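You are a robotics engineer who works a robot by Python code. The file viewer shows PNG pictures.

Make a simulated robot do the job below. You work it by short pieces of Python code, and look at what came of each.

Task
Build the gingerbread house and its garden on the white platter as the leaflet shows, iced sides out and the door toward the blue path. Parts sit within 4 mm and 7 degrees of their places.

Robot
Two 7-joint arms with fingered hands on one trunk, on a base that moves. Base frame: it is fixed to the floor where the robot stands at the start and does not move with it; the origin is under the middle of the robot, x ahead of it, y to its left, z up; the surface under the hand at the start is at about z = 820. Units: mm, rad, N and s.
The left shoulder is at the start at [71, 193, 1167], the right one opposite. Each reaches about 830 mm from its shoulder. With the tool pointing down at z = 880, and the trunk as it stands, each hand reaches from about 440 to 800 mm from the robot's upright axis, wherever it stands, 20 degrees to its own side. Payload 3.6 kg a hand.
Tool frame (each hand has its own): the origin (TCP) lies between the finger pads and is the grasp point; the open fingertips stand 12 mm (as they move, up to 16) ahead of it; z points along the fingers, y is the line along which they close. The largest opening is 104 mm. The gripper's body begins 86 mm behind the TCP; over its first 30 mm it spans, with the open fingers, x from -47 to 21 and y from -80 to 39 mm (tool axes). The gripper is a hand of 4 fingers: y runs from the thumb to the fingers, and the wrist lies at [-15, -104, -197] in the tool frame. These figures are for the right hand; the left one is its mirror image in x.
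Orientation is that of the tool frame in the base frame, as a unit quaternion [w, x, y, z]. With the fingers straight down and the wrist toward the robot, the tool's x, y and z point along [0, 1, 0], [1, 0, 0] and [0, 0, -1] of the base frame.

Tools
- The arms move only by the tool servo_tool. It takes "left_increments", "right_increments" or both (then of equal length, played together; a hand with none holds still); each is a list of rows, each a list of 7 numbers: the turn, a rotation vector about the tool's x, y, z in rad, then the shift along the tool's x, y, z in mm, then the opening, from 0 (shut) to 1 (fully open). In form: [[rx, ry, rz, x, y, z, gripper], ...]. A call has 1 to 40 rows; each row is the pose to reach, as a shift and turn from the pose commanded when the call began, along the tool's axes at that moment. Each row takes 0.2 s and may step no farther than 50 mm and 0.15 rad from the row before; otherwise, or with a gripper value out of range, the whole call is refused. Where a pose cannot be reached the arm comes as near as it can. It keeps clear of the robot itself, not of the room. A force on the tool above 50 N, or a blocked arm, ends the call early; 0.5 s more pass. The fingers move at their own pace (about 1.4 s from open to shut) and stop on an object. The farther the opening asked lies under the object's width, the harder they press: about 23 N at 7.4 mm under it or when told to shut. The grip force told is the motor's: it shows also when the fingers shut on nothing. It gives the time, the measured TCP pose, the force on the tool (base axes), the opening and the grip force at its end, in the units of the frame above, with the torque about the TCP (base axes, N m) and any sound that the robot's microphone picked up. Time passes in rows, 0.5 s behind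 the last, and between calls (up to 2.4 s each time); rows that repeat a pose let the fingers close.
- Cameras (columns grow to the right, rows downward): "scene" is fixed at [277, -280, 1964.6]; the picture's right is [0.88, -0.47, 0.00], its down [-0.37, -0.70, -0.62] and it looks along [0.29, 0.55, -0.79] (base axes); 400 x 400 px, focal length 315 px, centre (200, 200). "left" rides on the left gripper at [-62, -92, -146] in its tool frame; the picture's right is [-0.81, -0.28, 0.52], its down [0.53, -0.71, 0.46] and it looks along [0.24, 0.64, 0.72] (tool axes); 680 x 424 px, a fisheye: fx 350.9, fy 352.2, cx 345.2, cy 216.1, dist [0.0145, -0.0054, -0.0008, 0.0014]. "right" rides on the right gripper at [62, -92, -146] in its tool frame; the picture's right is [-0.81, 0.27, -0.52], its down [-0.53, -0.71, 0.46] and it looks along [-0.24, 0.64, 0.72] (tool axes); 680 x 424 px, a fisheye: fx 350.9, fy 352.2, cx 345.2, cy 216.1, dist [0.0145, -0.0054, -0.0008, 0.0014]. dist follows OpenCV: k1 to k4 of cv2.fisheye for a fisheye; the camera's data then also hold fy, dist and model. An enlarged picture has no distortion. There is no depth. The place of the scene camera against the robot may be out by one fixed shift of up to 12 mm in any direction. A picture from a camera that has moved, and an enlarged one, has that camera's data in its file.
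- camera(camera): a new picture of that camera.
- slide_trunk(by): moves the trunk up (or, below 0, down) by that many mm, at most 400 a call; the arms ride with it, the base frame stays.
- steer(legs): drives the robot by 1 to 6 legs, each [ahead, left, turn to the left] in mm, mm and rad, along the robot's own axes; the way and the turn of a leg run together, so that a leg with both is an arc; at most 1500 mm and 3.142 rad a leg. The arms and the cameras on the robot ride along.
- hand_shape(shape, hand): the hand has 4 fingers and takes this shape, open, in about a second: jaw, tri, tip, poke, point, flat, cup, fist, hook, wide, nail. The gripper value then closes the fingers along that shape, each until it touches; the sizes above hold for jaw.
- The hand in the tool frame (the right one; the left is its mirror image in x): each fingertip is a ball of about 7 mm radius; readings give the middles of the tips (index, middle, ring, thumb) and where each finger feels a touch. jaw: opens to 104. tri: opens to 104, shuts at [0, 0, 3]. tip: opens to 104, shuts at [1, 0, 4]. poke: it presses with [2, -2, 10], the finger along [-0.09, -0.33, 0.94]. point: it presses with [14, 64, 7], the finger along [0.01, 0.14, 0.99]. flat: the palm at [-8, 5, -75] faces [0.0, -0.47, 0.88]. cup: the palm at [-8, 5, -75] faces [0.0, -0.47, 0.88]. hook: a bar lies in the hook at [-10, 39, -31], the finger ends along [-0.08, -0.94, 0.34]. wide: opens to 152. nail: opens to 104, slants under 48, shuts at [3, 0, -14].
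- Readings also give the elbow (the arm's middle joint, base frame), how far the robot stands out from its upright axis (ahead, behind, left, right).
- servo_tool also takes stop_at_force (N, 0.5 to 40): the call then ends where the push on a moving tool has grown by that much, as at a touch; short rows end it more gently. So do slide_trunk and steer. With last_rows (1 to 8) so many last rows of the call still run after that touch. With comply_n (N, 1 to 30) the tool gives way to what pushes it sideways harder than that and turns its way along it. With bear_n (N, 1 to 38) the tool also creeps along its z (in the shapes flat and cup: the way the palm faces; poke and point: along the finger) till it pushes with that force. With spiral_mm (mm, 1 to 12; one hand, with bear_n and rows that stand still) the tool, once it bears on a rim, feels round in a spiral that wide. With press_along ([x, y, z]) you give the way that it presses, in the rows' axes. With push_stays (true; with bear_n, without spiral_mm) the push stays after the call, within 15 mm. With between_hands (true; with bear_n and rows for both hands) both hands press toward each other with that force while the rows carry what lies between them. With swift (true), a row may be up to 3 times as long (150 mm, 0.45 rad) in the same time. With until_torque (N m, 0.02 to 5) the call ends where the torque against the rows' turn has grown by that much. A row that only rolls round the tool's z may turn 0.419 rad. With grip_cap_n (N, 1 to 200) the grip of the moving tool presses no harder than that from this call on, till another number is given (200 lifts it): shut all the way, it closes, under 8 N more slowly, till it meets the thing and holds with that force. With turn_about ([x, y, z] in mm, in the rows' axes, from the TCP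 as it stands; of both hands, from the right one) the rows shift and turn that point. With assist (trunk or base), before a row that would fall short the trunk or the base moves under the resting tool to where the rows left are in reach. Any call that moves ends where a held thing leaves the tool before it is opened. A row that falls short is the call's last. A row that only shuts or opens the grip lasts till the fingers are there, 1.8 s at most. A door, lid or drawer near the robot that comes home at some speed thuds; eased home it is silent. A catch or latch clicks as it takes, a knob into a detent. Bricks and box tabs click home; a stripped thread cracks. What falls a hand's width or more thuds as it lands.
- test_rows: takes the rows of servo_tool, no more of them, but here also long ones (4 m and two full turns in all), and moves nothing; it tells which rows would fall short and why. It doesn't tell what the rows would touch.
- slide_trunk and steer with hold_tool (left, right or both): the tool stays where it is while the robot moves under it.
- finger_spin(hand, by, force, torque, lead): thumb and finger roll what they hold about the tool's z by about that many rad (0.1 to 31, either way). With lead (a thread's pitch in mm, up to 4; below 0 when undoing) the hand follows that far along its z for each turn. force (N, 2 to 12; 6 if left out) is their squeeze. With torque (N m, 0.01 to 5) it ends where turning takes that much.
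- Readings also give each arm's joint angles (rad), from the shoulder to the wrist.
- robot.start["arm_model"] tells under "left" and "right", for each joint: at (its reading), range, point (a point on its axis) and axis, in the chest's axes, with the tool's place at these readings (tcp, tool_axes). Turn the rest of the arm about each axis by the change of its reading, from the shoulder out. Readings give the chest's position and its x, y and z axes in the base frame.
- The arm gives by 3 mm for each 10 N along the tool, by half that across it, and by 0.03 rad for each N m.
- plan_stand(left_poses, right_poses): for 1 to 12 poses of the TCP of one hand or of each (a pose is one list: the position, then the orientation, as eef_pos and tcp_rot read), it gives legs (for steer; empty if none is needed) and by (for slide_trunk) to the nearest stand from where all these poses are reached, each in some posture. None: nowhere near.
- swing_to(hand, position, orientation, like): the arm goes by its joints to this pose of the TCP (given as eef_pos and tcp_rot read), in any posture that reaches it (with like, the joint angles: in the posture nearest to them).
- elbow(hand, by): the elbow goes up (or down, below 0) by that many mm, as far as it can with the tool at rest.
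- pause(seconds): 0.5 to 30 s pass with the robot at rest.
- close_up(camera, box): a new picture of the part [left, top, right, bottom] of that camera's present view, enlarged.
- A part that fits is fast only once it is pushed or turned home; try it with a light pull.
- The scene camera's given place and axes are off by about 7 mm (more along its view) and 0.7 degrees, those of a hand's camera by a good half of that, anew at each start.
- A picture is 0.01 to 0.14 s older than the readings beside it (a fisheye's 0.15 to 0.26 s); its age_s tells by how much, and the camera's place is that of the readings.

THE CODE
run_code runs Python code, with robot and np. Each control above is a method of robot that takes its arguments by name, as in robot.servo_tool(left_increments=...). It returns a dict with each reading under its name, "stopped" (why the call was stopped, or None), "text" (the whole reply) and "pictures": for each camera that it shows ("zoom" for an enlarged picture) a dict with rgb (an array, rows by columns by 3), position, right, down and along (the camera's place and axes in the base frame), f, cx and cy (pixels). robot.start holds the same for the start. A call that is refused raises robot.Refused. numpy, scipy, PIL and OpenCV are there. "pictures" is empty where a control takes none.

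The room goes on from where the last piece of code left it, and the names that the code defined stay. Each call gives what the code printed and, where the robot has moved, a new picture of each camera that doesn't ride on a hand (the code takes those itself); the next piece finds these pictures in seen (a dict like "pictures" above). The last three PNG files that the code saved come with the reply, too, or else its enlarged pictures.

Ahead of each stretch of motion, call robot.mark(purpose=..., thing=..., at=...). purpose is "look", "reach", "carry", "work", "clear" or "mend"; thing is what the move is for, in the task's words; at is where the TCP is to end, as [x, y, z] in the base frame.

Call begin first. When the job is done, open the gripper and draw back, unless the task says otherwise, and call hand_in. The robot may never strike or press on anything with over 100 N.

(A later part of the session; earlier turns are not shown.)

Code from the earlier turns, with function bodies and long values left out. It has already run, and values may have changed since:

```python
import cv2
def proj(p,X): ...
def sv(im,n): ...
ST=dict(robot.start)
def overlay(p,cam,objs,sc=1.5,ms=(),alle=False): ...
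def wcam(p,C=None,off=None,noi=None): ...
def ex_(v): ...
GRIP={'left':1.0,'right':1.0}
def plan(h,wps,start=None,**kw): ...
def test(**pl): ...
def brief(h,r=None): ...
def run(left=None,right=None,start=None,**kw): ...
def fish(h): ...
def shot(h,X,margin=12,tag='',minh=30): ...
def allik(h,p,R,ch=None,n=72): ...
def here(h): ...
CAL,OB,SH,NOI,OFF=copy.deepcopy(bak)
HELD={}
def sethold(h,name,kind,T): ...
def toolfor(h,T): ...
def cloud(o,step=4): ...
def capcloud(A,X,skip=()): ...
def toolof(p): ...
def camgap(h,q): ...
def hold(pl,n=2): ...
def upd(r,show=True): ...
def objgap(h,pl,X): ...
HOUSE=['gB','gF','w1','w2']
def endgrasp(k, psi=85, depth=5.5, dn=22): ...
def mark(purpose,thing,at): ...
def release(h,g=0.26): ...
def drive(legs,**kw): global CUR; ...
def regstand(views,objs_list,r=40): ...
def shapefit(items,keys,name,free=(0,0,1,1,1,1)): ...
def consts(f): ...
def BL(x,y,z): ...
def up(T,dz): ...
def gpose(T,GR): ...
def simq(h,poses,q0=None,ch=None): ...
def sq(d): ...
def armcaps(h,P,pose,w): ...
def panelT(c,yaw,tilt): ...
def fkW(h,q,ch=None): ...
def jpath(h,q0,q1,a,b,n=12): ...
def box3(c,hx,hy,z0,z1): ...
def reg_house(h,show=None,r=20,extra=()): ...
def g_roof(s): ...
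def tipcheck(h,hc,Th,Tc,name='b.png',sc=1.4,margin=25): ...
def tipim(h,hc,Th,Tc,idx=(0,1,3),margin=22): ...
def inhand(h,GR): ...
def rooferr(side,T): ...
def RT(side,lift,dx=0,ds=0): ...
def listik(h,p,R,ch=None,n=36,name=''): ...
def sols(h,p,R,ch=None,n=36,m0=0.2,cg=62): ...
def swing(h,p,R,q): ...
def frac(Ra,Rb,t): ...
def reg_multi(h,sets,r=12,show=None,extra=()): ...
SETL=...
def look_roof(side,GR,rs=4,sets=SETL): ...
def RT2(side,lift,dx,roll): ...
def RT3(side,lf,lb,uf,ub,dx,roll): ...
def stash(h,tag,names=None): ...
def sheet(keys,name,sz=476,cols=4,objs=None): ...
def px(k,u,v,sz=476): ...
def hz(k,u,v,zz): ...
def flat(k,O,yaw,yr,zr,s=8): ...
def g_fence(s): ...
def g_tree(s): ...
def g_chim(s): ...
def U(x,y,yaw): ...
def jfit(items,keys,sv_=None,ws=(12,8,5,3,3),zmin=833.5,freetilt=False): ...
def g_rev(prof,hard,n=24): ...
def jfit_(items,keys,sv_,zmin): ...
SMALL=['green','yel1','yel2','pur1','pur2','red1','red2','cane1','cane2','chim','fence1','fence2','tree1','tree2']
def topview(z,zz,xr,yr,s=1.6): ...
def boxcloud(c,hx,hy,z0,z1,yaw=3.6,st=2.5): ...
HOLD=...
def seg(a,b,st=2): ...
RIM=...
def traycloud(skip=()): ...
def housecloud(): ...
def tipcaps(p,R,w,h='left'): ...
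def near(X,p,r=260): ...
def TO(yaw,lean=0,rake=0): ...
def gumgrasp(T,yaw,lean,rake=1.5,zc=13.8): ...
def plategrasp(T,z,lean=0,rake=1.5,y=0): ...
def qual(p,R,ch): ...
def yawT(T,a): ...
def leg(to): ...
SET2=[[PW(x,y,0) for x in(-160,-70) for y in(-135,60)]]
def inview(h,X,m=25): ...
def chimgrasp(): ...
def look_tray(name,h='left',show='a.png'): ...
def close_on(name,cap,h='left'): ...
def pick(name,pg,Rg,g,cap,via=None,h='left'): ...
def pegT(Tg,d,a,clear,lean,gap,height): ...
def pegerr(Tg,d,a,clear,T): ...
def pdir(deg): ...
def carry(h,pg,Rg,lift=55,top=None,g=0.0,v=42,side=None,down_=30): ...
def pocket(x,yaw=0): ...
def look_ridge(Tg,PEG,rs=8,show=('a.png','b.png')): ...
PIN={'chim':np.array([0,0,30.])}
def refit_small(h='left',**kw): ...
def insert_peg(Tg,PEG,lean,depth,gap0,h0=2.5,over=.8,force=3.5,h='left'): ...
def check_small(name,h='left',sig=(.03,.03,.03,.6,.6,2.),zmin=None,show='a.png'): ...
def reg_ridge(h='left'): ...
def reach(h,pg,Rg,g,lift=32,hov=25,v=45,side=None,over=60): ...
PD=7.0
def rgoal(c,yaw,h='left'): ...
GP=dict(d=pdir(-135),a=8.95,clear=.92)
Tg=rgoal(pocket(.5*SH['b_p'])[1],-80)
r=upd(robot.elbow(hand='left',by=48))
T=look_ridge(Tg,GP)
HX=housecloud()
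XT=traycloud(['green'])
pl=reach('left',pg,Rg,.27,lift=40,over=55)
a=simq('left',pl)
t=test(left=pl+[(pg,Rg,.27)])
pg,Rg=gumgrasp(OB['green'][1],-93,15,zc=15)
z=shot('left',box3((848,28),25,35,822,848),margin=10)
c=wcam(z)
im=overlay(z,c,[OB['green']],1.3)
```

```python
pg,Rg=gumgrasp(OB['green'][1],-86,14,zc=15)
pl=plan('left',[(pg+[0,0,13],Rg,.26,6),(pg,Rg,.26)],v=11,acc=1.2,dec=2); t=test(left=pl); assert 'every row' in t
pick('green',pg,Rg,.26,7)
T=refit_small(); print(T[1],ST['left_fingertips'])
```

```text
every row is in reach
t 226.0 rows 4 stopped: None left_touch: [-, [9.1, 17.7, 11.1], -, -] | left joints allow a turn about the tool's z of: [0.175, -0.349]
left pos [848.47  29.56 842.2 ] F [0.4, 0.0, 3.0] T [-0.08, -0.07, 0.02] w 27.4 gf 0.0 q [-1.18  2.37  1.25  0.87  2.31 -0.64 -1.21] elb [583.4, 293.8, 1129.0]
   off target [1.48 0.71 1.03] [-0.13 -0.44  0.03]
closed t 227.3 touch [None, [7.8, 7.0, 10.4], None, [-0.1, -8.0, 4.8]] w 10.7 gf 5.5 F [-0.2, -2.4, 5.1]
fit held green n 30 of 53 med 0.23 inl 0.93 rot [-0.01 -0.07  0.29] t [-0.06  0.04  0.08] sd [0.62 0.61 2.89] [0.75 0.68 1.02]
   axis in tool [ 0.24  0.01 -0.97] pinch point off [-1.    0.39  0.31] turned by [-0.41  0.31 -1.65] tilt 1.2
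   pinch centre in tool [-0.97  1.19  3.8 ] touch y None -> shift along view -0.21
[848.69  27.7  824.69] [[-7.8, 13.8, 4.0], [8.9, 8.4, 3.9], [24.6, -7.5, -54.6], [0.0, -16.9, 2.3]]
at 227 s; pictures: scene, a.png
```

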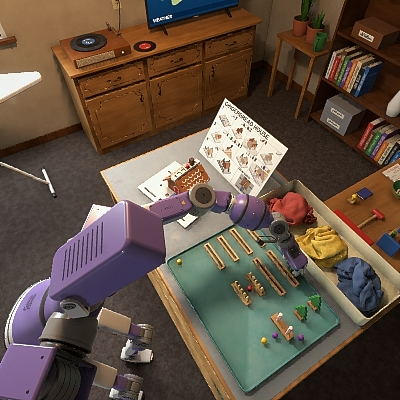

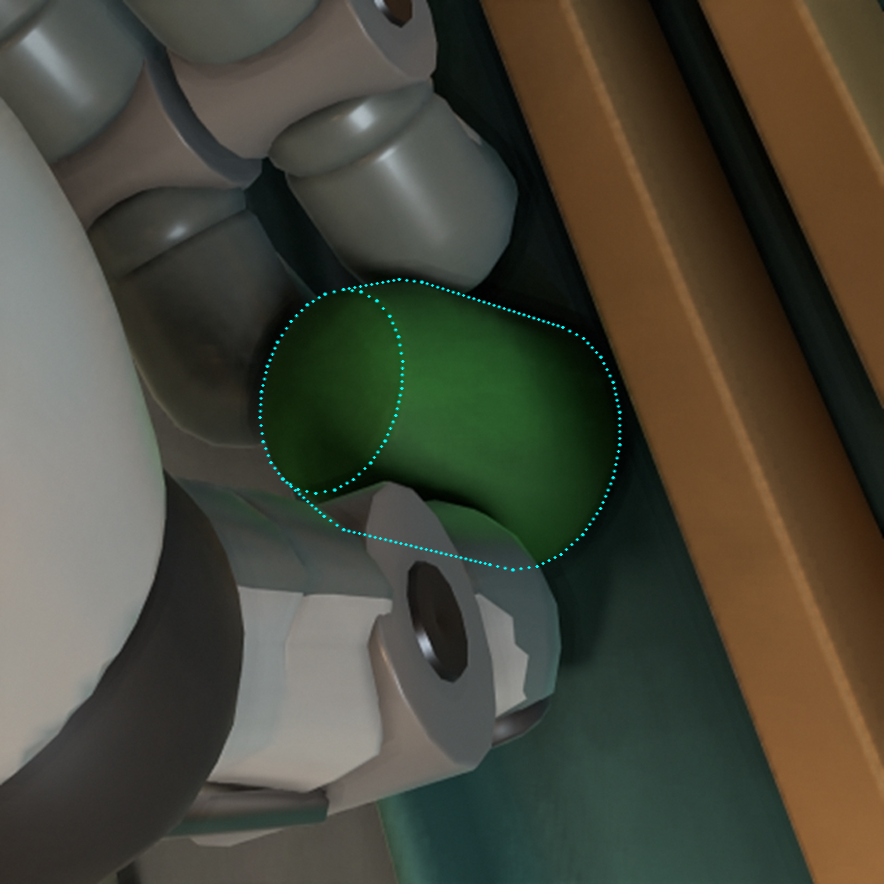

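```python
p,R=here('left'); HELD.pop('left')
pl=[(p+[-1.2,0,0.6],R,0.0),(p+[-2.4,0,0.6],R,0.0),(p+[-3.2,0,0.3],R,0.0)]+[(p+[-3.2,0,0.3],R,0.0)]*3
mark('reach','green gumdrop',p+[-3.2,0,0.3])
r=run(left=pl); print(ST['left_fingertips'])
p,R=here('left'); c=p+R@np.array([0,1,3.5]); sethold('left','green','gum',(np.eye(3),c-[0,0,15]))
T=refit_small(rs=10); print(T[1])
```

```text
t 228.6 rows 6 stopped: None left_mean force: [0.82, -0.55, 2.25] | left_touch: [[-6.4, 8.0, 3.0], [4.8, 5.8, 4.1], -, [-0.7, -8.1, 2.7]] | right_mean force: [0.07, -0.4, 0.27] | left joints allow a turn about the tool's z of: [0.175, -0.349]
left pos [846.31  30.53 842.53] F [0.3, 0.0, 2.1] T [-0.01, -0.04, 0.01] w 10.3 gf 7.4 q [-1.17  2.36  1.24  0.89  2.3  -0.63 -1.2 ] elb [581.7, 296.5, 1128.1]
   off target [ 0.99  1.39 -1.2 ] [0.12 0.06 0.01]
[[-8.3, 13.4, 4.3], [8.6, 8.6, 2.9], [25.6, -4.7, -65.1], [0.2, -13.0, 3.0]]
fit held green n 19 of 47 med 0.58 inl 0.74 rot [-0.48  0.02  0.22] t [-0.01  0.07  0.04] sd [0.92 0.61 3.08] [0.79 0.69 1.05]
   axis in tool [ 0.18  0.04 -0.98] pinch point off [-0.82  0.57 -0.6 ] turned by [0.21 3.81 3.61] tilt 4.1
   pinch centre in tool [-0.88  1.56  2.9 ] touch y 1.28 -> shift along view 0.24
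[847.42  29.08 824.41]
at 229 s; pictures: scene, a.png
```

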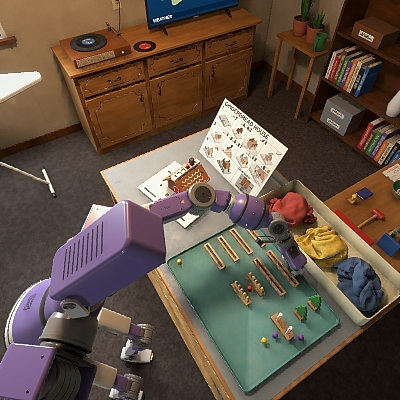

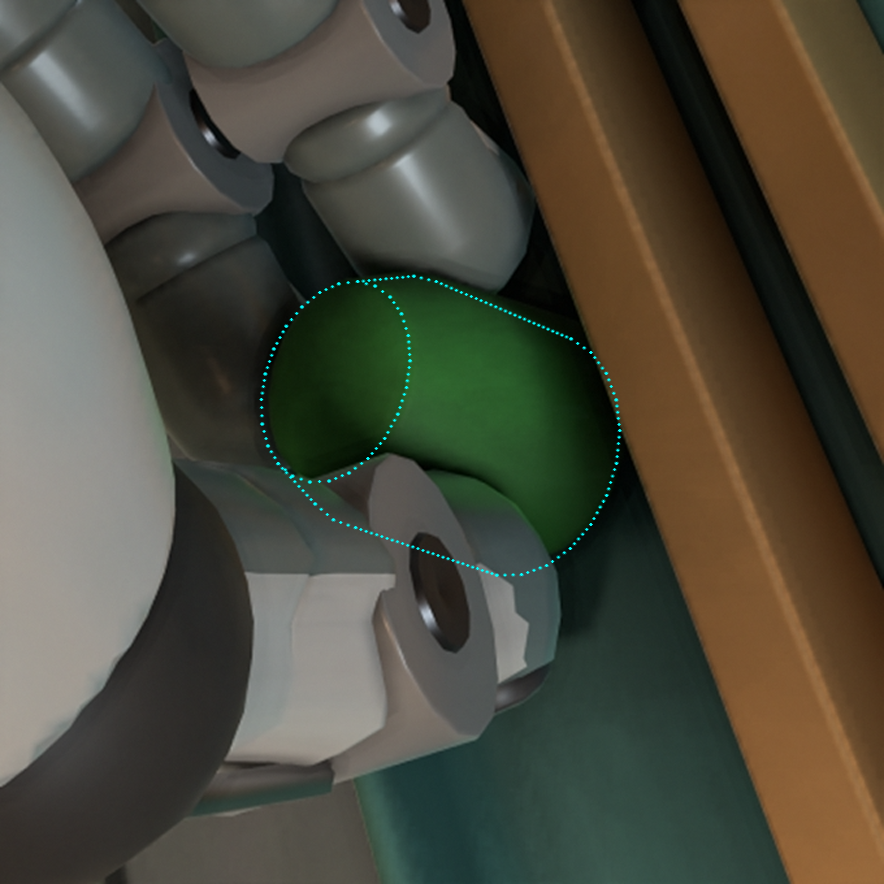

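```python
Tg=rgoal(pocket(-.5*SH['b_p'])[1],-80)
pg,Rg=toolfor('left',pegT(Tg,lean=10,gap=2.2,height=8,**GP))
p,R=here('left')
pl=hold(plan('left',[(p+[-1,0,20],R,0,5),(p+[-14,12,80],frac(R,Rg,.05),0,35),(pg+[-20,-170,45],frac(R,Rg,.8),0,70),(pg+[0,0,28],Rg,0,21),(pg,Rg,0)],v=42,w=.12,acc=3.5,dec=3))
a=simq('left',pl); print(len(pl),sq(a),camgap('left',a['q'])); print(objgap('left',pl,HX)); print([capcloud(tipcaps(p,R,12),near(HX,p,200))[0] for p,R,g in pl[-8:]]); t=test(left=pl); assert 'every row' in t
mark('carry','green gumdrop',toolfor('left',(Tg[0],Tg[1]-[0,0,3]))[0])
r=run(left=pl); cg=camgap('left',np.array(ST['left_joint angles'])); print('camgap',cg)
a=fish('left'); sv(a['rgb'],'c.png')
T=look_ridge(Tg,GP,rs=10); Tg=rgoal(pocket(-.5*SH['b_p'])[1],-80); pegerr(Tg,T=T,**GP)
```

```text
22 q [-0.58  1.03  1.58  1.31  1.77 -1.66 -1.61] err 0.0 marg 0.09 step 0.22 cam 38 q6 0.58 elb 1060 ext (391, 565) 50.959183837181904
[506, 504, 495, 471, 432, 393, 354, 316, 280, 244, 211, 182, 157, 128, 100, 70, 45, 26, 10, 8, 8, 8]
[102.9, 72.9, 52.7, 36.4, 17.7, 13.4, 13.4, 13.4]
every row is in reach
t 233.3 rows 22 stopped: None left_mean force: [-0.33, -0.24, -0.27] | left_touch: [[-7.0, 7.9, 3.6], [4.7, 7.0, 4.8], -, [-0.3, -8.2, 3.0]] | right_mean force: [0.17, 0.01, -0.42] | left joints allow a turn about the tool's z of: [1.396, -2.793]
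left pos [660.69 591.63 979.6 ] F [-0.2, 0.2, -0.5] T [0.0, 0.01, -0.05] w 9.9 gf 7.0 q [-0.41  1.03  1.56  1.31  1.65 -1.76 -1.59] elb [360.2, 568.3, 1077.8]
   off target [-0.97 -0.15 -1.73] [ 0.32  0.32 -0.03]
camgap 44.98721552335939
register left n 179 inl 0.85 hand is off its reading by [0.35 0.57 0.65] [-0.04  0.04  0.05]
fit held green n 0 of 0 med nan inl nan rot [0. 0. 0.] t [0. 0. 0.] sd [3.44 3.44 3.44] [1.5 1.5 1.5]
   axis in tool [ 0.18  0.04 -0.98] pinch point off [0. 0. 0.] turned by [ 0. -0.  0.] tilt 10.1
   pinch centre in tool [-0.8   1.69  3.1 ] touch y 1.61 -> shift along view 0.21
fit beam n 1 of 329 med 2.62 inl 0.00 rot [-0.  0.  0.] t [-0.06 -0.02 -0.01] sd [0.11 0.11 0.17] [0.58 0.6  0.2 ]
   low edge: gap 2.37 side -0.71 height 6.76 | lean along 10.1 across 0.4 yaw -0.0 | centre off [0.43 1.42 8.33]
at 233 s; pictures: scene, c.png, a.png
```

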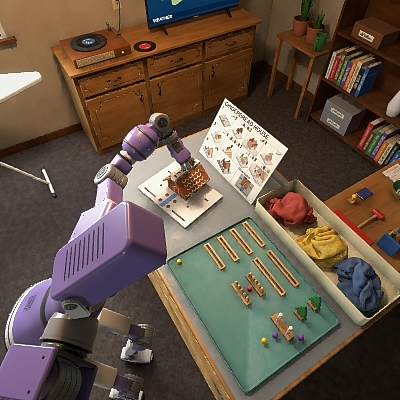

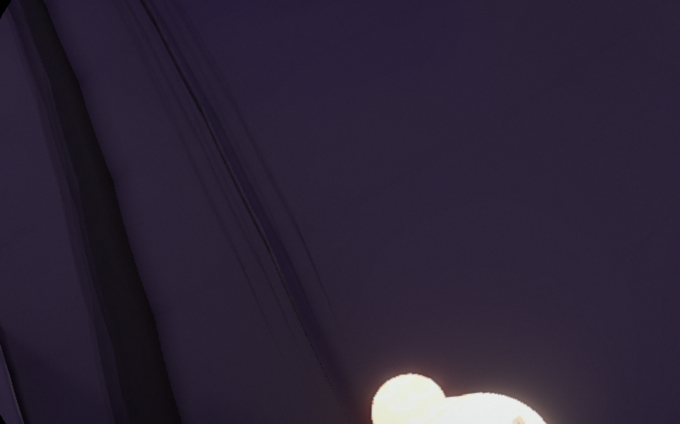

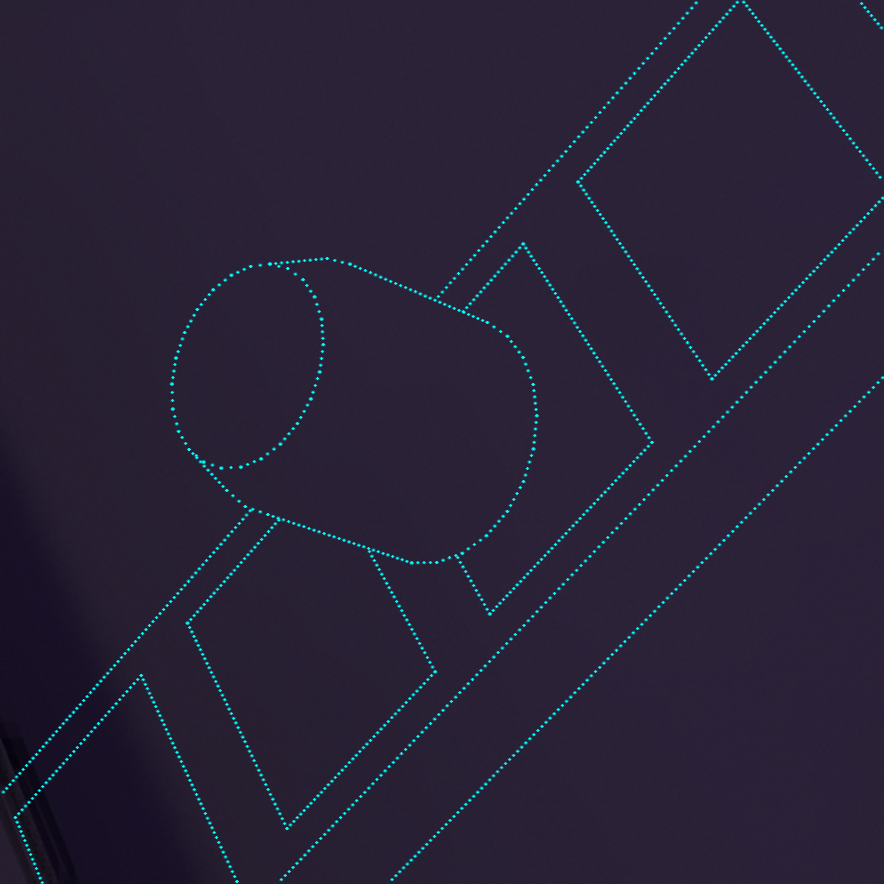

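```python
r=upd(robot.elbow(hand='left',by=60)); brief('left'); print(r['stopped'],r['clock'],'camgap',camgap('left',np.array(ST['left_joint angles'])),r.get('left_touch'))
a=fish('left'); sv(a['rgb'],'c.png')
T=look_ridge(Tg,GP,rs=10); Tg=rgoal(pocket(-.5*SH['b_p'])[1],-80); pegerr(Tg,T=T,**GP)
```

```text
left pos [661.86 591.68 979.47] F [0.4, -0.9, -0.2] T [-0.02, 0.04, 0.02] w 9.8 gf 7.4 q [-0.84  1.02  1.61  1.31  1.95 -1.51 -1.66] elb [335.5, 584.7, 1133.5]
None 234.5 camgap 60.41068926099931 [[-7.1, 8.0, 3.9], [5.1, 6.0, 4.4], None, [-0.7, -7.9, 2.9]]
register left n 1866 inl 0.88 hand is off its reading by [ 0.06  1.15 -0.22] [-0.14  0.26 -0.03]
fit held green n 41 of 41 med 0.24 inl 0.93 rot [-0.05 -0.02  0.33] t [ 0.13 -0.07 -0.18] sd [0.53 0.64 2.59] [0.74 0.42 0.96]
   axis in tool [ 0.23  0.07 -0.97] pinch point off [-0.15  0.32  0.4 ] turned by [ 0.93 -3.33  3.56] tilt 10.1
   pinch centre in tool [-0.97  2.06  3.65] touch y 1.65 -> shift along view -0.24
fit beam n 318 of 328 med 0.31 inl 0.92 rot [0.02 0.03 0.  ] t [0.02 0.07 0.03] sd [0.1  0.08 0.06] [0.08 0.06 0.13]
   low edge: gap 2.78 side -1.28 height 5.55 | lean along 9.3 across 3.8 yaw -0.0 | centre off [0.39 2.07 7.  ]
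at 235 s; pictures: scene, c.png, a.png
```

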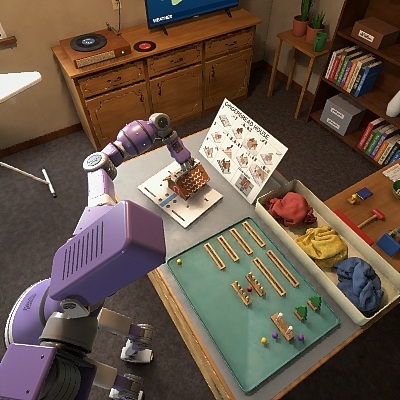

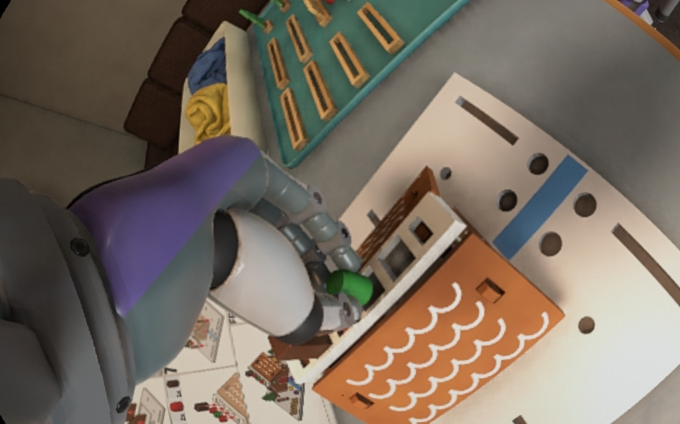

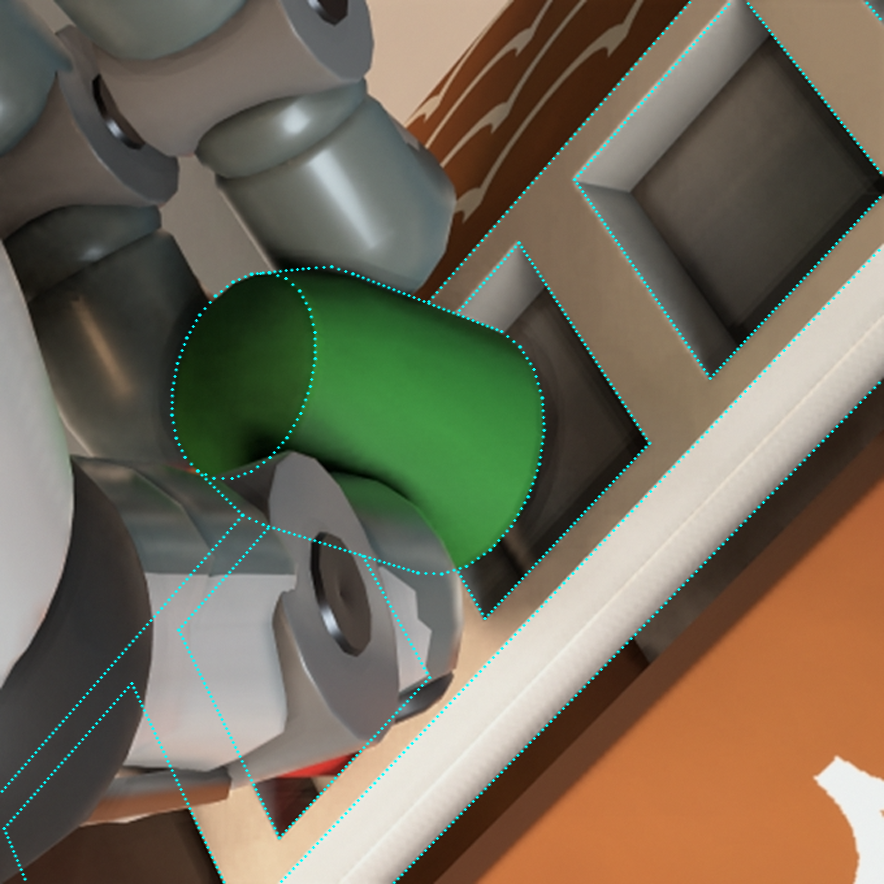

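```python
def insert_gum(Tg,PEG,lean=10,gap0=2.2,h0=3.5,over=.7,depth=4.6,force=2.5):
    cl=PEG['clear']
    st=[(lean,gap0,h0),(lean,gap0,h0*.35),(lean,gap0,-.9),(lean,gap0*.45,-1.5),(lean,-over,-1.8),(lean*.6,-over,-2.2),(lean*.25,-over*.5,-2.7),(0,cl*.4,-3.4),(0,cl*.8,-depth)]
    pl=[toolfor('left',pegT(Tg,lean=l,gap=g,height=z,**PEG))+(0.0,) for l,g,z in st]
    return run(left=pl,stop_at_force=force)
r=insert_gum(Tg,GP)
T=look_ridge(Tg,GP,rs=6); pegerr(Tg,T=T,**GP)
```

```text
t 236.7 rows 9 stopped: None left_touch: [[-7.7, 7.9, 3.9], [4.8, 6.5, 4.7], -, [-1.0, -7.7, 3.5]] | left joints allow a turn about the tool's z of: [1.222, -1.396]
left pos [662.71 591.99 969.2 ] F [0.0, -0.6, -0.3] T [0.03, 0.02, -0.02] w 9.7 gf 6.7 q [-0.78  1.07  1.54  1.1   2.09 -1.59 -1.75] elb [348.1, 580.5, 1124.7]
   off target [ 0.34 -1.84  1.65] [-0.12 -0.26  0.11]
register left n 1150 inl 0.92 hand is off its reading by [0.11 1.73 0.7 ] [-0.02  0.08 -0.04]
fit held green n 25 of 27 med 0.11 inl 1.00 rot [-0.08 -0.04  0.03] t [-0.    0.01  0.02] sd [0.72 0.67 3.08] [0.9  0.74 0.94]
   axis in tool [ 0.24  0.09 -0.97] pinch point off [-0.81 -0.62 -0.88] turned by [ 0.74 -0.73  1.37] tilt 1.0
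   pinch centre in tool [-1.91  1.3   2.59] touch y 1.92 -> shift along view 0.75
fit beam n 319 of 320 med 0.24 inl 0.92 rot [ 0.06 -0.04 -0.03] t [-0.12  0.01  0.05] sd [0.1  0.08 0.07] [0.08 0.08 0.12]
   low edge: gap 0.77 side -0.46 height -2.21 | lean along 0.4 across 0.9 yaw -1.1 | centre off [-0.43  0.22 -2.15]
at 237 s; pictures: scene, a.png
```

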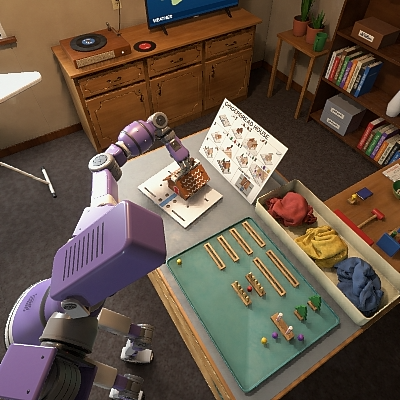

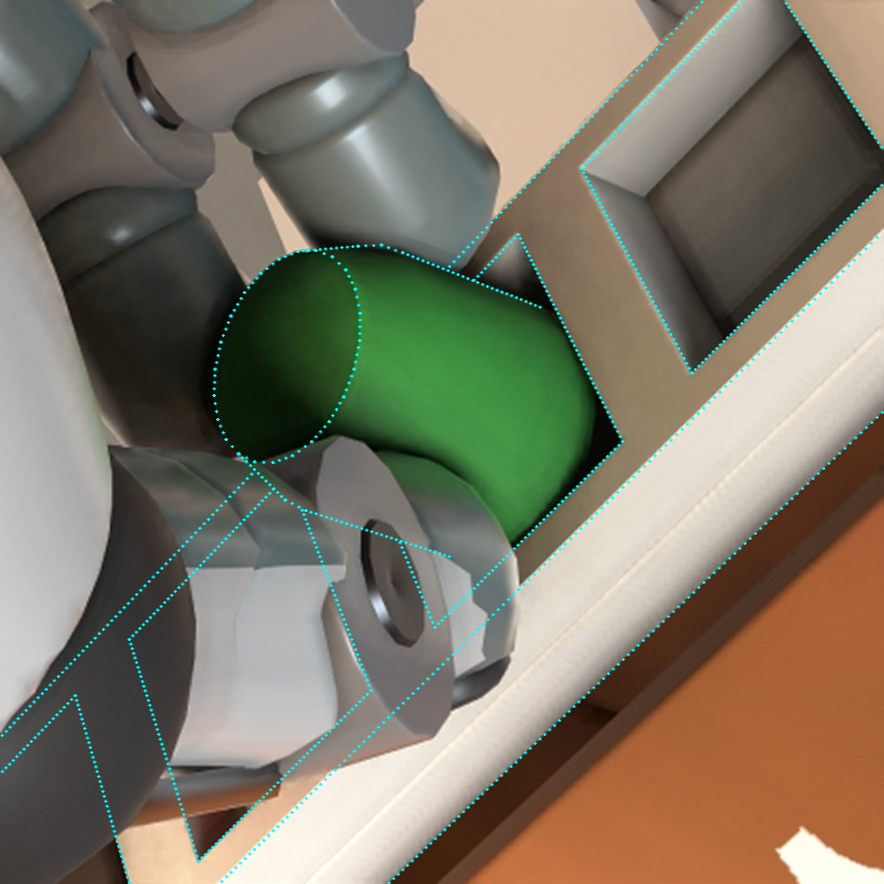

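```python
def lower_release(dz,g,h='left'):
    p,R=here(h); d=list(R.T@np.array([0,0,-dz])); r=upd(robot.servo_tool(**{h+'_increments':[[0,0,0]+d+[0.0],[0,0,0]+d+[0.0],[0,0,0]+d+[g]]})); GRIP[h]=g
    print('t',r['clock'],r['stopped'],'w',r[h+'_gripper_width'],'touch',r.get(h+'_touch'),'F',r[h+'_contact_force'],[l for l in r['text'].split('\n') if 'sound' in l or 'heard' in l]); HELD.pop(h,None)
lower_release(1.5,.24)
mark('clear','green gumdrop',here('left')[0]+[0,0,30])
OB['green']=('gum',(np.eye(3),Tg[1]-[0,0,PD])); HOUSE.append('green')
reg_ridge(); check_small('green',sig=(.06,.06,.01,.6,.6,3))
HX=housecloud(); XT=traycloud(['red1']); PIN['red1']=np.array([0,0,14.8])
for yaw in(-98,-93,-88):
    print(yaw,[capcloud(tipcaps(*gumgrasp(OB['red1'][1],yaw,ln,1.5,14.8),26),near(XT,OB['red1'][1][1]))[:2] for ln in(3,6,9)])
```

```text
t 238.4 None w 26.2 touch None F [-0.4, -0.5, 0.5] []
register left n 1640 inl 0.92 hand is off its reading by [ 0.38  1.26 -1.23] [-0.16  0.26 -0.12]
fit green n 51 of 54 med 0.21 inl 0.98 rot [-0.11  0.46 -0.03] t [0.48 0.59 0.64] sd [0.52 0.41 0.56] [0.39 0.34 0.39]
   green off its place by [0.64 0.42 0.64] tilt 0.5
-98 [(4.3, 9), (3.5, 1), (1.8, 1)]
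-93 [(4.5, 9), (5.6, 7), (5.0, 1)]
-88 [(3.8, 7), (4.1, 7), (4.3, 7)]
at 238 s; pictures: scene, a.png
```

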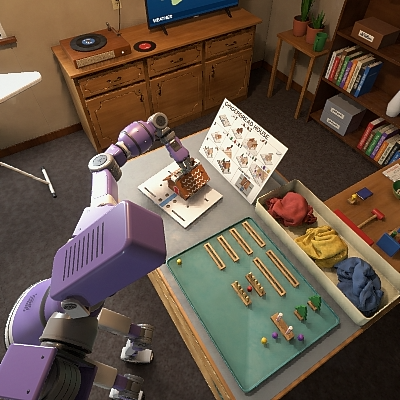

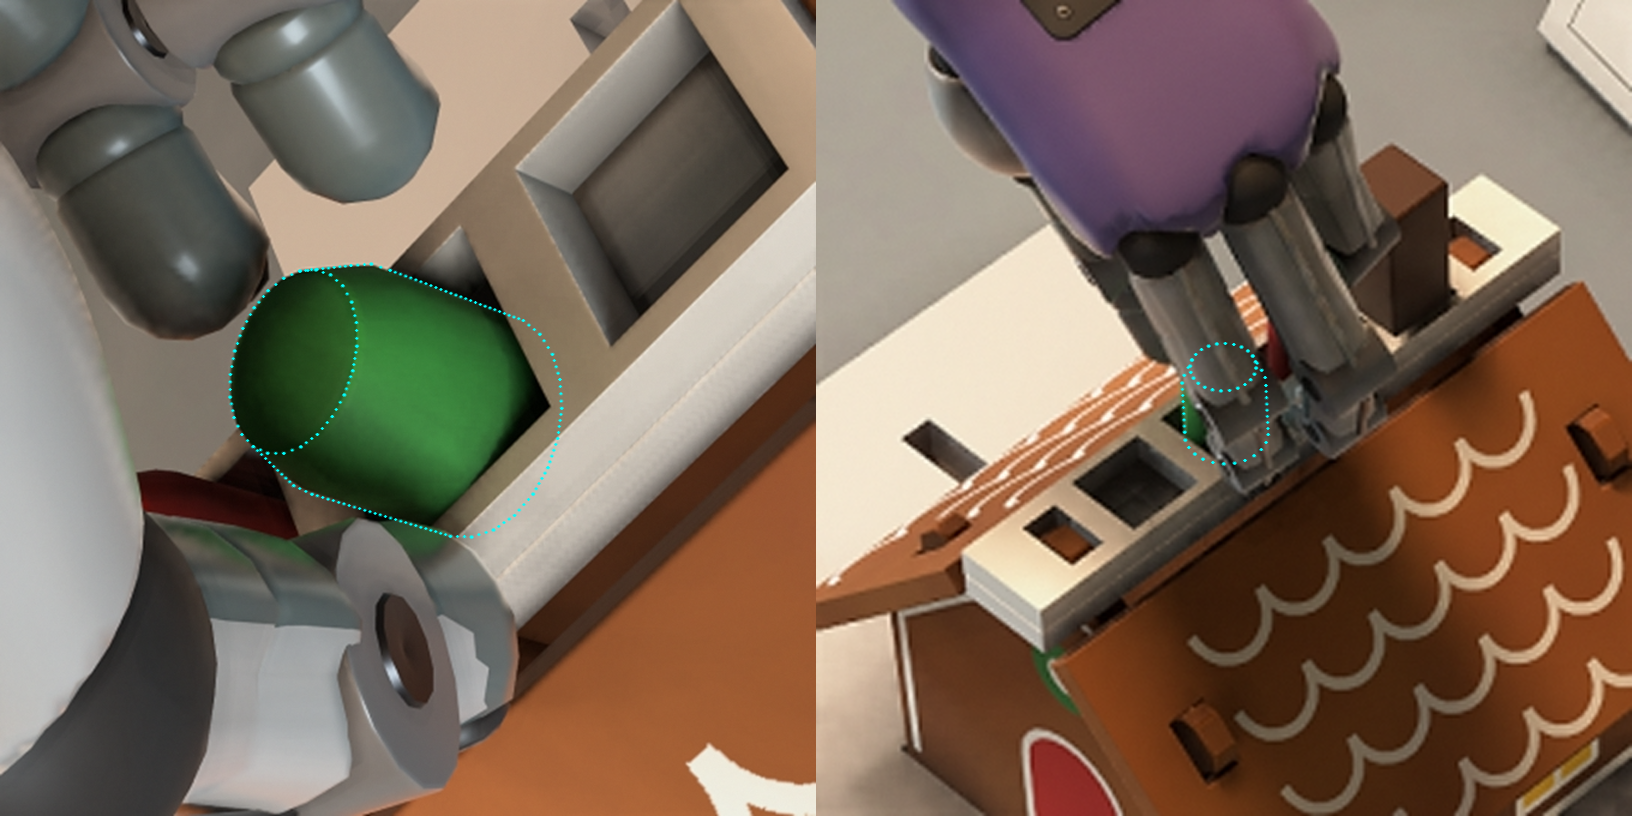

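```python
c=pocket(-1.5*SH['b_p'])[1]
for yaw in(-56,-65,-80,-100,-110,-120):
    Tt=(np.eye(3),c+[0,0,8]); p_,R_2=gumgrasp(Tt,yaw,7,zc=14.8); Qr=ex_(np.cross([0,0,1],GP['d'])*np.radians(10)); R_2=Qr@R_2
    Q,E,d=allik('left',p_,R_2,n=72); m=(Q[:,5]<0)&(E[:,1]>480)&(Q[:,2]>0); Q,E=Q[m],E[m]
    print(yaw,'ext %.0f'%d,[(zz,round(camgap('left',Q[np.abs(E[:,2]-zz).argmin()])),Q[np.abs(E[:,2]-zz).argmin()][5].round(2)) for zz in(1060,1080,1110)],capcloud(tipcaps(*gumgrasp((np.eye(3),c-[0,0,4]),yaw,7,zc=14.8),11),cloud(OB['green'],1.5))[:2],capcloud(tipcaps(*gumgrasp((np.eye(3),c-[0,0,4]),yaw,7,zc=14.8),25),np.vstack([cloud(OB[n],1.5) for n in('green','chim')]))[:2])
pg,Rg=gumgrasp(OB['red1'][1],-92,7,zc=14.8)
pl=reach('left',pg,Rg,.26,lift=40,over=55,hov=27); a=simq('left',pl); print(len(pl),sq(a)); print([capcloud(tipcaps(p,R,26),near(HX,p,300))[0] for p,R,g in pl[:8]]); print([capcloud(tipcaps(p,R,28),near(XT,p,300))[0] for p,R,g in pl[-8:]]); t=test(left=pl+[(pg,Rg,.27)])
assert 'every row' in t
mark('reach','red gumdrop',pg)
run(left=pl)
look_tray('red1')
pg,Rg=gumgrasp(OB['red1'][1],-92,7,zc=14.8); print(pg-here('left')[0])
```

```text
-56 ext 456 [(1060, 50, np.float64(-1.55)), (1080, 55, np.float64(-1.49)), (1110, 63, np.float64(-1.36))] (1.9, 7) (4.8, 7)
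-65 ext 473 [(1060, 43, np.float64(-1.63)), (1080, 48, np.float64(-1.57)), (1110, 57, np.float64(-1.45))] (4.0, 7) (7.8, 7)
-80 ext 498 [(1060, 34, np.float64(-1.89)), (1080, 40, np.float64(-1.77)), (1110, 48, np.float64(-1.66))] (7.6, 7) (12.6, 7)
-100 ext 526 [(1060, 52, np.float64(-1.97)), (1080, 52, np.float64(-1.97)), (1110, 54, np.float64(-1.92))] (7.5, 14) (8.6, 14)
-110 ext 537 [(1060, 63, np.float64(-1.97)), (1080, 63, np.float64(-1.97)), (1110, 63, np.float64(-1.97))] (5.3, 14) (5.3, 14)
-120 ext 545 [(1060, 73, np.float64(-1.97)), (1080, 73, np.float64(-1.97)), (1110, 73, np.float64(-1.97))] (3.3, 14) (2.1, 14)
19 q [-0.66  2.12  0.69  1.82  1.91 -0.35 -0.53] err 0.0 marg 0.28 step 0.2 cam 42 q6 0.35 elb 1085 ext (371, 544)
[6.1, 29.7, 39.6, 72.8, 100.0, 125.7, 150.6, 177.8]
[88.6, 63.5, 50.9, 26.0, 13.4, 12.0, 12.0, 12.0]
every row is in reach
t 242.3 rows 19 stopped: None left_mean force: [-0.16, -0.29, -0.48] | right_mean force: [-0.26, 0.19, 0.08] | left joints allow a turn about the tool's z of: [1.92, 0.0]
left pos [660.01  39.68 868.59] F [0.1, 0.3, 0.0] T [-0.01, -0.02, -0.03] w 27.6 gf 0.0 q [-0.89  2.02  1.03  1.83  1.69 -0.51 -0.41] elb [560.1, 402.3, 1172.8]
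   off target [ 1.45 -0.86  0.54] [ 0.16 -0.44  0.35]
register left n 32 inl 0.88 hand is off its reading by [-0.98 -0.6  -1.15] [ 0.    0.01 -0.  ]
register left n 957 inl 0.67 hand is off its reading by [-0.73 -1.09 -1.09] [ 0.19  0.11 -0.21]
fit red1 (with fence1,pur1,yel2) n 37 of 39 med 0.45 inl 0.81 rot [-0. -0. -0.] t [ 0.24 -0.44  0.  ] sd [0.01 0.01 0.01] [0.09 0.08 0.01]
[ -0.48   1.51 -26.45]
at 242 s; pictures: scene, a.png
```

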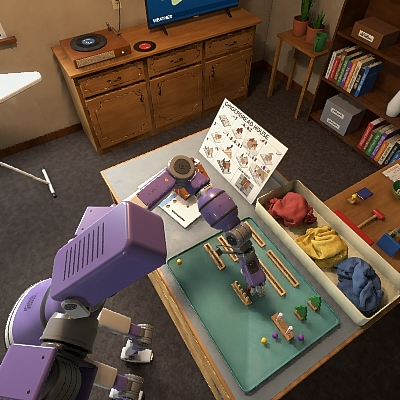

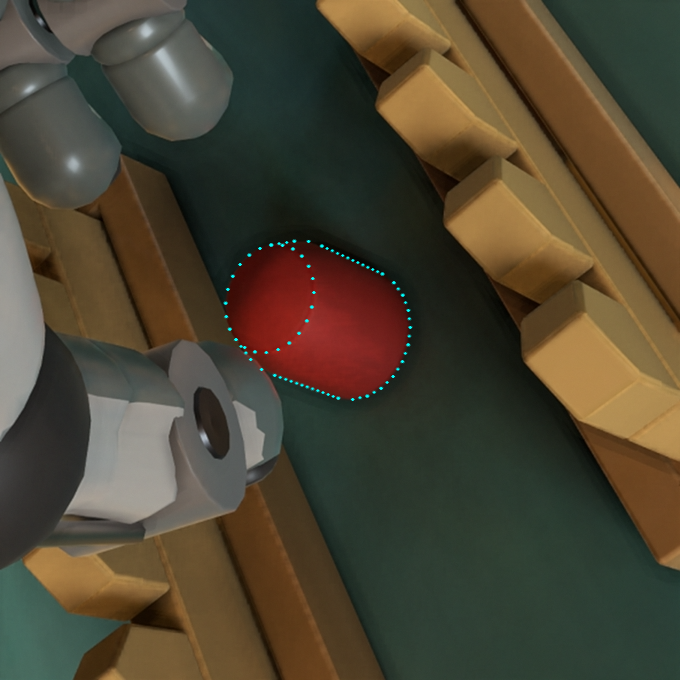

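```python
import inspect
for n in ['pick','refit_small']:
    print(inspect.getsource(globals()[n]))
print(here('left'),pg,Rg,HOUSE,SMALL,GP,SH)
print(type(SETL),len(SETL),len(SET2))
```

```text
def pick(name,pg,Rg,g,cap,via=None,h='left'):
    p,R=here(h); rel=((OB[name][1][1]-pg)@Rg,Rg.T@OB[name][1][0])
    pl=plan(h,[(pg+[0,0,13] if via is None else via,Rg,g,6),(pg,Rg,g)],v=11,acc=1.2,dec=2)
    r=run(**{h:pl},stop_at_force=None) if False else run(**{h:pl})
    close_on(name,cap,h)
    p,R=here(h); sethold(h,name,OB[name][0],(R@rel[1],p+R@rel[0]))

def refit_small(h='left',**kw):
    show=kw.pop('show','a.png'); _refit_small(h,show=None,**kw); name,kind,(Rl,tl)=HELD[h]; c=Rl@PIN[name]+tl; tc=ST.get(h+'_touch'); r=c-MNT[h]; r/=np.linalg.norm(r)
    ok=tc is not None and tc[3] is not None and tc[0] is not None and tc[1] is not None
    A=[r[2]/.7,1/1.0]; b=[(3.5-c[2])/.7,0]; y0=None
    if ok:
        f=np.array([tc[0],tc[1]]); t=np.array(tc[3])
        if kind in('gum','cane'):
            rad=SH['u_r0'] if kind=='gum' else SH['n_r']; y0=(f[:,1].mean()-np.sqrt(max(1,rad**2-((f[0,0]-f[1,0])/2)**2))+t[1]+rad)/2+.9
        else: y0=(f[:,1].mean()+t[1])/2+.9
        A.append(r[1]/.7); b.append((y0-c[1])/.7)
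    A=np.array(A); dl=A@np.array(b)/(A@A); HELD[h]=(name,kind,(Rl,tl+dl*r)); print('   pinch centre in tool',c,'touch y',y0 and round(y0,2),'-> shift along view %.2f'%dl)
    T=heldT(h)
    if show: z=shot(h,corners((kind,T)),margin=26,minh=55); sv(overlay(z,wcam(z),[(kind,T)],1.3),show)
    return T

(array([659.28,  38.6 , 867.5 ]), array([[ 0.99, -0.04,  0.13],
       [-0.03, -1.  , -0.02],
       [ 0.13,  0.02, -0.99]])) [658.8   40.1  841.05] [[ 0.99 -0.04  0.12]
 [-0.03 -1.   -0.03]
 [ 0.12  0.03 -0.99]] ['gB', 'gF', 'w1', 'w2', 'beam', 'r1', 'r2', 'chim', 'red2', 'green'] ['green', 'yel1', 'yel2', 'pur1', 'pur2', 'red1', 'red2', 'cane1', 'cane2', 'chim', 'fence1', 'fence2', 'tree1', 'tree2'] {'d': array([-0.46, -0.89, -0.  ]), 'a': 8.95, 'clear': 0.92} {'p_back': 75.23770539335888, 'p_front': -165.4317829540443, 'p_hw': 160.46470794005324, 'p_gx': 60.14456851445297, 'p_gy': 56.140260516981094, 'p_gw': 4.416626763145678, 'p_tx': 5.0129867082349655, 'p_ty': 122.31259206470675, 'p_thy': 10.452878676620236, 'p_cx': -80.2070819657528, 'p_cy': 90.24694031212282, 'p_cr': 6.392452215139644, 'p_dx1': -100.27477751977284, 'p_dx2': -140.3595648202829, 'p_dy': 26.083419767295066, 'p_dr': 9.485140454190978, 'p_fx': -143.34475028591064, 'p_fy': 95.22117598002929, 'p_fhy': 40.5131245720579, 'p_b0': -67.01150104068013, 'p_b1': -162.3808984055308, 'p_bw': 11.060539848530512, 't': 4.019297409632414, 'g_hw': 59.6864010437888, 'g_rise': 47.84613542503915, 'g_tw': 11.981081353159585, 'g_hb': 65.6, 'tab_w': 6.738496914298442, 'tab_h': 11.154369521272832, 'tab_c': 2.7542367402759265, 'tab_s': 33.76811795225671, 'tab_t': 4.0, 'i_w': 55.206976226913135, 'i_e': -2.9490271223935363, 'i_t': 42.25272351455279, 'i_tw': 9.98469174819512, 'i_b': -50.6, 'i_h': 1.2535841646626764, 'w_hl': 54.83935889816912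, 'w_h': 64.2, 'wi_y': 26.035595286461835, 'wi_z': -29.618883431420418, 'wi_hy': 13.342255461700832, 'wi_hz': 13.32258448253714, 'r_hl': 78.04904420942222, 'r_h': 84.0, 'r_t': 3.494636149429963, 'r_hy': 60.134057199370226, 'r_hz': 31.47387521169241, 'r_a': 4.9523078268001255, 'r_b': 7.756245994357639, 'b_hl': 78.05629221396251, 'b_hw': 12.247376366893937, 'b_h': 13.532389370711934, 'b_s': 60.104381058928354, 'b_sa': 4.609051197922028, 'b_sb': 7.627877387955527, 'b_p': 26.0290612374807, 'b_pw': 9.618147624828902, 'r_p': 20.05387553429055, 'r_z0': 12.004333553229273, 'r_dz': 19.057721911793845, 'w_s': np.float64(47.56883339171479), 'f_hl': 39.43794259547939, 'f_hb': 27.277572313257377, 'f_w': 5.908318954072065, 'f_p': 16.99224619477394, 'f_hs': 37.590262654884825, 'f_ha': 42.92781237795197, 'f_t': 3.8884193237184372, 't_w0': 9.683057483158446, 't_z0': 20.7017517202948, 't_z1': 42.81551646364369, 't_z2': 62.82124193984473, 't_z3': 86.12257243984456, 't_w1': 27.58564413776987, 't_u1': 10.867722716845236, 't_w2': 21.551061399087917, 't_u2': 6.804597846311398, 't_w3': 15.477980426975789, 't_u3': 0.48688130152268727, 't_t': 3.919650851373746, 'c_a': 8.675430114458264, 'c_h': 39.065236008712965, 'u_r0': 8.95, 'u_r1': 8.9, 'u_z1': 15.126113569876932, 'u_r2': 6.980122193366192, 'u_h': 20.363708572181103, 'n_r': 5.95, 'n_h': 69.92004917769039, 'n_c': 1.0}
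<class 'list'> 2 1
at 242 s; pictures: none, as the robot has not moved
```

```python
pick('red1',pg,Rg,.26,7)
T=refit_small(); print(T, ST['left_touch'], ST['left_gripper_width'])
```

```text
t 243.8 rows 5 stopped: None left joints allow a turn about the tool's z of: [1.92, 0.0]
left pos [659.35  41.58 840.44] F [-0.6, 0.3, 0.1] T [-0.01, -0.01, 0.0] w 27.6 gf 0.0 q [-0.87  2.06  0.92  1.79  1.77 -0.41 -0.49] elb [564.6, 390.8, 1170.5]
   off target [ 0.55  1.48 -0.61] [-0.13  0.21 -0.26]
closed t 245.3 touch [[-4.9, 9.2, 4.1], [4.5, 9.3, 3.0], None, [-0.8, -7.3, 3.2]] w 12.8 gf 5.7 F [-0.8, 0.0, 0.2]
fit held red1 n 36 of 43 med 0.20 inl 0.97 rot [ 0.03  0.03 -0.04] t [ 0.13 -0.19 -0.26] sd [0.53 0.36 2.66] [0.48 0.69 0.94]
   axis in tool [ 0.11  0.05 -0.99] pinch point off [ 0.69  2.67 -1.06] turned by [1.55 0.9  0.18] tilt 1.6
   pinch centre in tool [0.69 3.47 2.46] touch y 2.54 -> shift along view 0.25
(array([[ 1.  , -0.05, -0.01],
       [ 0.05,  1.  , -0.02],
       [ 0.01,  0.02,  1.  ]]), array([660.5 ,  38.  , 823.33])) [[-4.9, 9.2, 4.1], [4.5, 9.3, 3.0], None, [-0.8, -7.3, 3.2]] 12.8
at 245 s; pictures: scene, a.png
```

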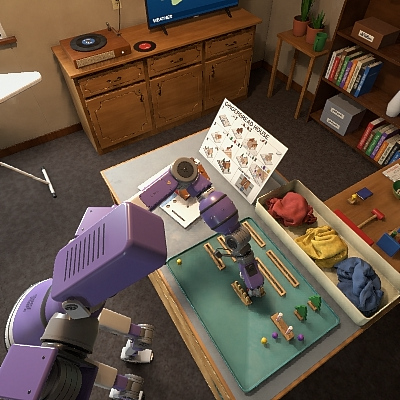

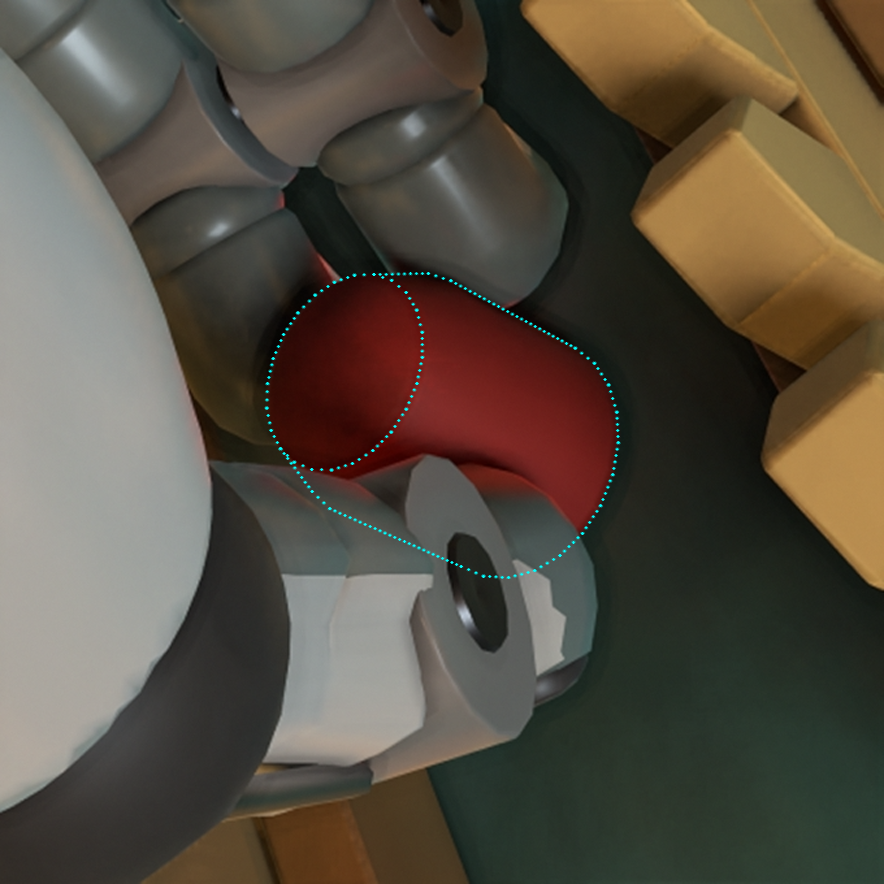

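```python
HX=housecloud()
c=pocket(-1.5*SH['b_p'])[1]
for yaw in(-50,-55,-60,-65,-70,-80,-100,-110):
    Tg=rgoal(c,yaw); ph,Rh=toolfor('left',pegT(Tg,lean=10,gap=2.2,height=8,**GP))
    pl=carry('left',ph,Rh)
    d=simq('left',pl)
    gaps=[]
    for (l,g_,z),w in(((10,2.2,3),13),((10,-.7,-1.8),13),((0,.7,-4.6),13),((0,.7,-4.6),25)):
        p_,R_=toolfor('left',pegT(Tg,lean=l,gap=g_,height=z,**GP)); gaps.append(round(capcloud(tipcaps(p_,R_,w),near(cloud(OB['green'],1.5),p_))[0],1))
    print(yaw,sq(d),'cam end',round(camgap('left',d['q'])),'green gaps',gaps,len(pl))
```

```text
-50 q [-0.49  0.8   1.62  1.67  1.59 -1.5  -1.02] err 0.0 marg 0.34 step 0.24 cam 52 q6 0.38 elb 1035 ext (331, 447) cam end 56 green gaps [5.4, 6.1, 0.9, 2.0] 20
-55 q [-0.51  0.83  1.62  1.62  1.64 -1.53 -1.11] err 0.0 marg 0.36 step 0.23 cam 47 q6 0.38 elb 1038 ext (336, 457) cam end 52 green gaps [6.1, 6.9, 1.7, 3.4] 20
-60 q [-0.54  0.86  1.62  1.57  1.68 -1.56 -1.2 ] err 0.0 marg 0.38 step 0.22 cam 44 q6 0.38 elb 1041 ext (342, 467) cam end 48 green gaps [6.9, 7.8, 2.7, 5.0] 20
-65 q [-0.56  0.89  1.62  1.52  1.72 -1.6  -1.29] err 0.0 marg 0.35 step 0.22 cam 40 q6 0.38 elb 1045 ext (347, 477) cam end 46 green gaps [7.7, 8.7, 3.7, 6.5] 20
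-70 q [-0.59  0.92  1.62  1.46  1.76 -1.63 -1.37] err 0.0 marg 0.32 step 0.21 cam 38 q6 0.38 elb 1048 ext (352, 486) cam end 44 green gaps [8.6, 9.6, 4.7, 7.9] 20
-80 q [-0.65  0.99  1.62  1.36  1.83 -1.7  -1.54] err 0.0 marg 0.25 step 0.2 cam 34 q6 0.38 elb 1056 ext (361, 503) cam end 45 green gaps [10.5, 11.5, 6.8, 10.9] 20
-100 q [-0.8   1.13  1.63  1.18  1.92 -1.85 -1.88] err 0.0 marg 0.12 step 0.2 cam 30 q6 0.38 elb 1074 ext (378, 532) cam end 57 green gaps [12.0, 11.0, 8.2, 9.8] 20
-110 q [-0.89  1.2   1.64  1.1   1.94 -1.91 -2.06] err 0.0 marg 0.06 step 0.19 cam 30 q6 0.38 elb 1084 ext (386, 543) cam end 65 green gaps [9.5, 8.3, 5.4, 6.3] 20
at 245 s; pictures: none, as the robot has not moved
```

```python
Tg=rgoal(c,-55); ph,Rh=toolfor('left',pegT(Tg,lean=10,gap=2.2,height=8,**GP))
pl=carry('left',ph,Rh)
print(objgap('left',pl,np.vstack([traycloud(['red1']),HX])))
print([round(capcloud(tipcaps(ps[0],ps[1],13),near(np.vstack([traycloud(['red1']),HX]),ps[0]))[0]) for ps in pl if len(near(np.vstack([traycloud(['red1']),HX]),ps[0]))])
print(np.array([ps[0] for ps in pl]).round())
test(left=pl)
```

```text
[8, 14, 23, 41, 75, 88, 100, 112, 124, 140, 147, 123, 95, 69, 43, 25, 10, 8, 8, 8]
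[9, 11, 29, 44, 76, 95, 107, 119, 131, 144, 146, 121, 95, 67, 49, 33, 14, 9, 9, 9]
[[ 659.   41.  849.]
 [ 659.   45.  873.]
 [ 658.   71.  901.]
 [ 656.  110.  914.]
 [ 654.  149.  926.]
 [ 653.  188.  938.]
 [ 651.  227.  951.]
 [ 649.  266.  963.]
 [ 647.  305.  975.]
 [ 645.  344.  988.]
 [ 643.  383.  999.]
 [ 641.  423. 1006.]
 [ 640.  464. 1010.]
 [ 638.  505. 1010.]
 [ 636.  546. 1010.]
 [ 634.  578. 1005.]
 [ 634.  585.  987.]
 [ 634.  585.  980.]
 [ 634.  585.  980.]
 [ 634.  585.  980.]]
every row is in reach
at 245 s; pictures: scene
```

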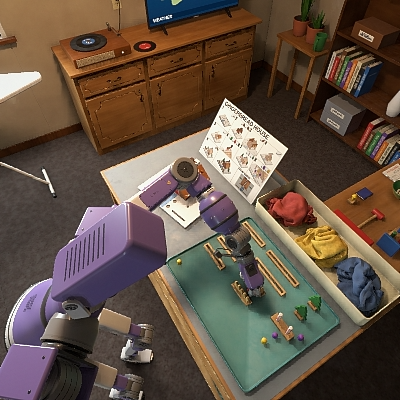

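```python
mark('carry','red gumdrop',ph)
run(left=pl)
print('camgap',camgap('left',np.array(ST['left_joint angles'])))
T=look_ridge(Tg,GP)
c=pocket(-1.5*SH['b_p'])[1]; Tg=(Tg[0],c)
pegerr(Tg,T=T,**GP)
```

```text
t 249.4 rows 20 stopped: None left_mean force: [0.24, -0.47, -0.09] | left_touch: [[-5.3, 9.2, 3.9], [6.3, 8.6, 3.2], -, [0.2, -7.1, 3.0]] | right_mean force: [-0.09, -0.06, 0.17] | left joints allow a turn about the tool's z of: [1.571, -2.269]
left pos [631.75 584.94 979.43] F [0.0, -0.5, -0.4] T [-0.01, 0.0, 0.02] w 10.2 gf 7.1 q [-0.47  0.82  1.6   1.62  1.6  -1.55 -1.12] elb [293.6, 575.3, 1054.4]
   off target [-2.15  0.34 -0.92] [-0.1  -0.07 -0.04]
camgap 50.11978090216527
Traceback (most recent call last):
  File "code188", line 4, in <module>
    T=look_ridge(Tg,GP)
  File "code161", line 8, in look_ridge
    z=shot(h,np.vstack([corners(OB['beam']),[PW(x,50,70) for x in(-78,78)]]),margin=10); z2=shot(h,[PW(x,y,0) for x in(-160,-75) for y in(-60,130)],margin=10)
  File "code16", line 15, in snap
    if h!='scene': z['tcp']=P_(h); z['Rt']=R_(h); z['q']=np.array(ST[h+'_joint angles'])
                                           ~~^^^
TypeError: 'numpy.ndarray' object is not callable
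at 249 s; pictures: scene, 1313_zoom.png
```

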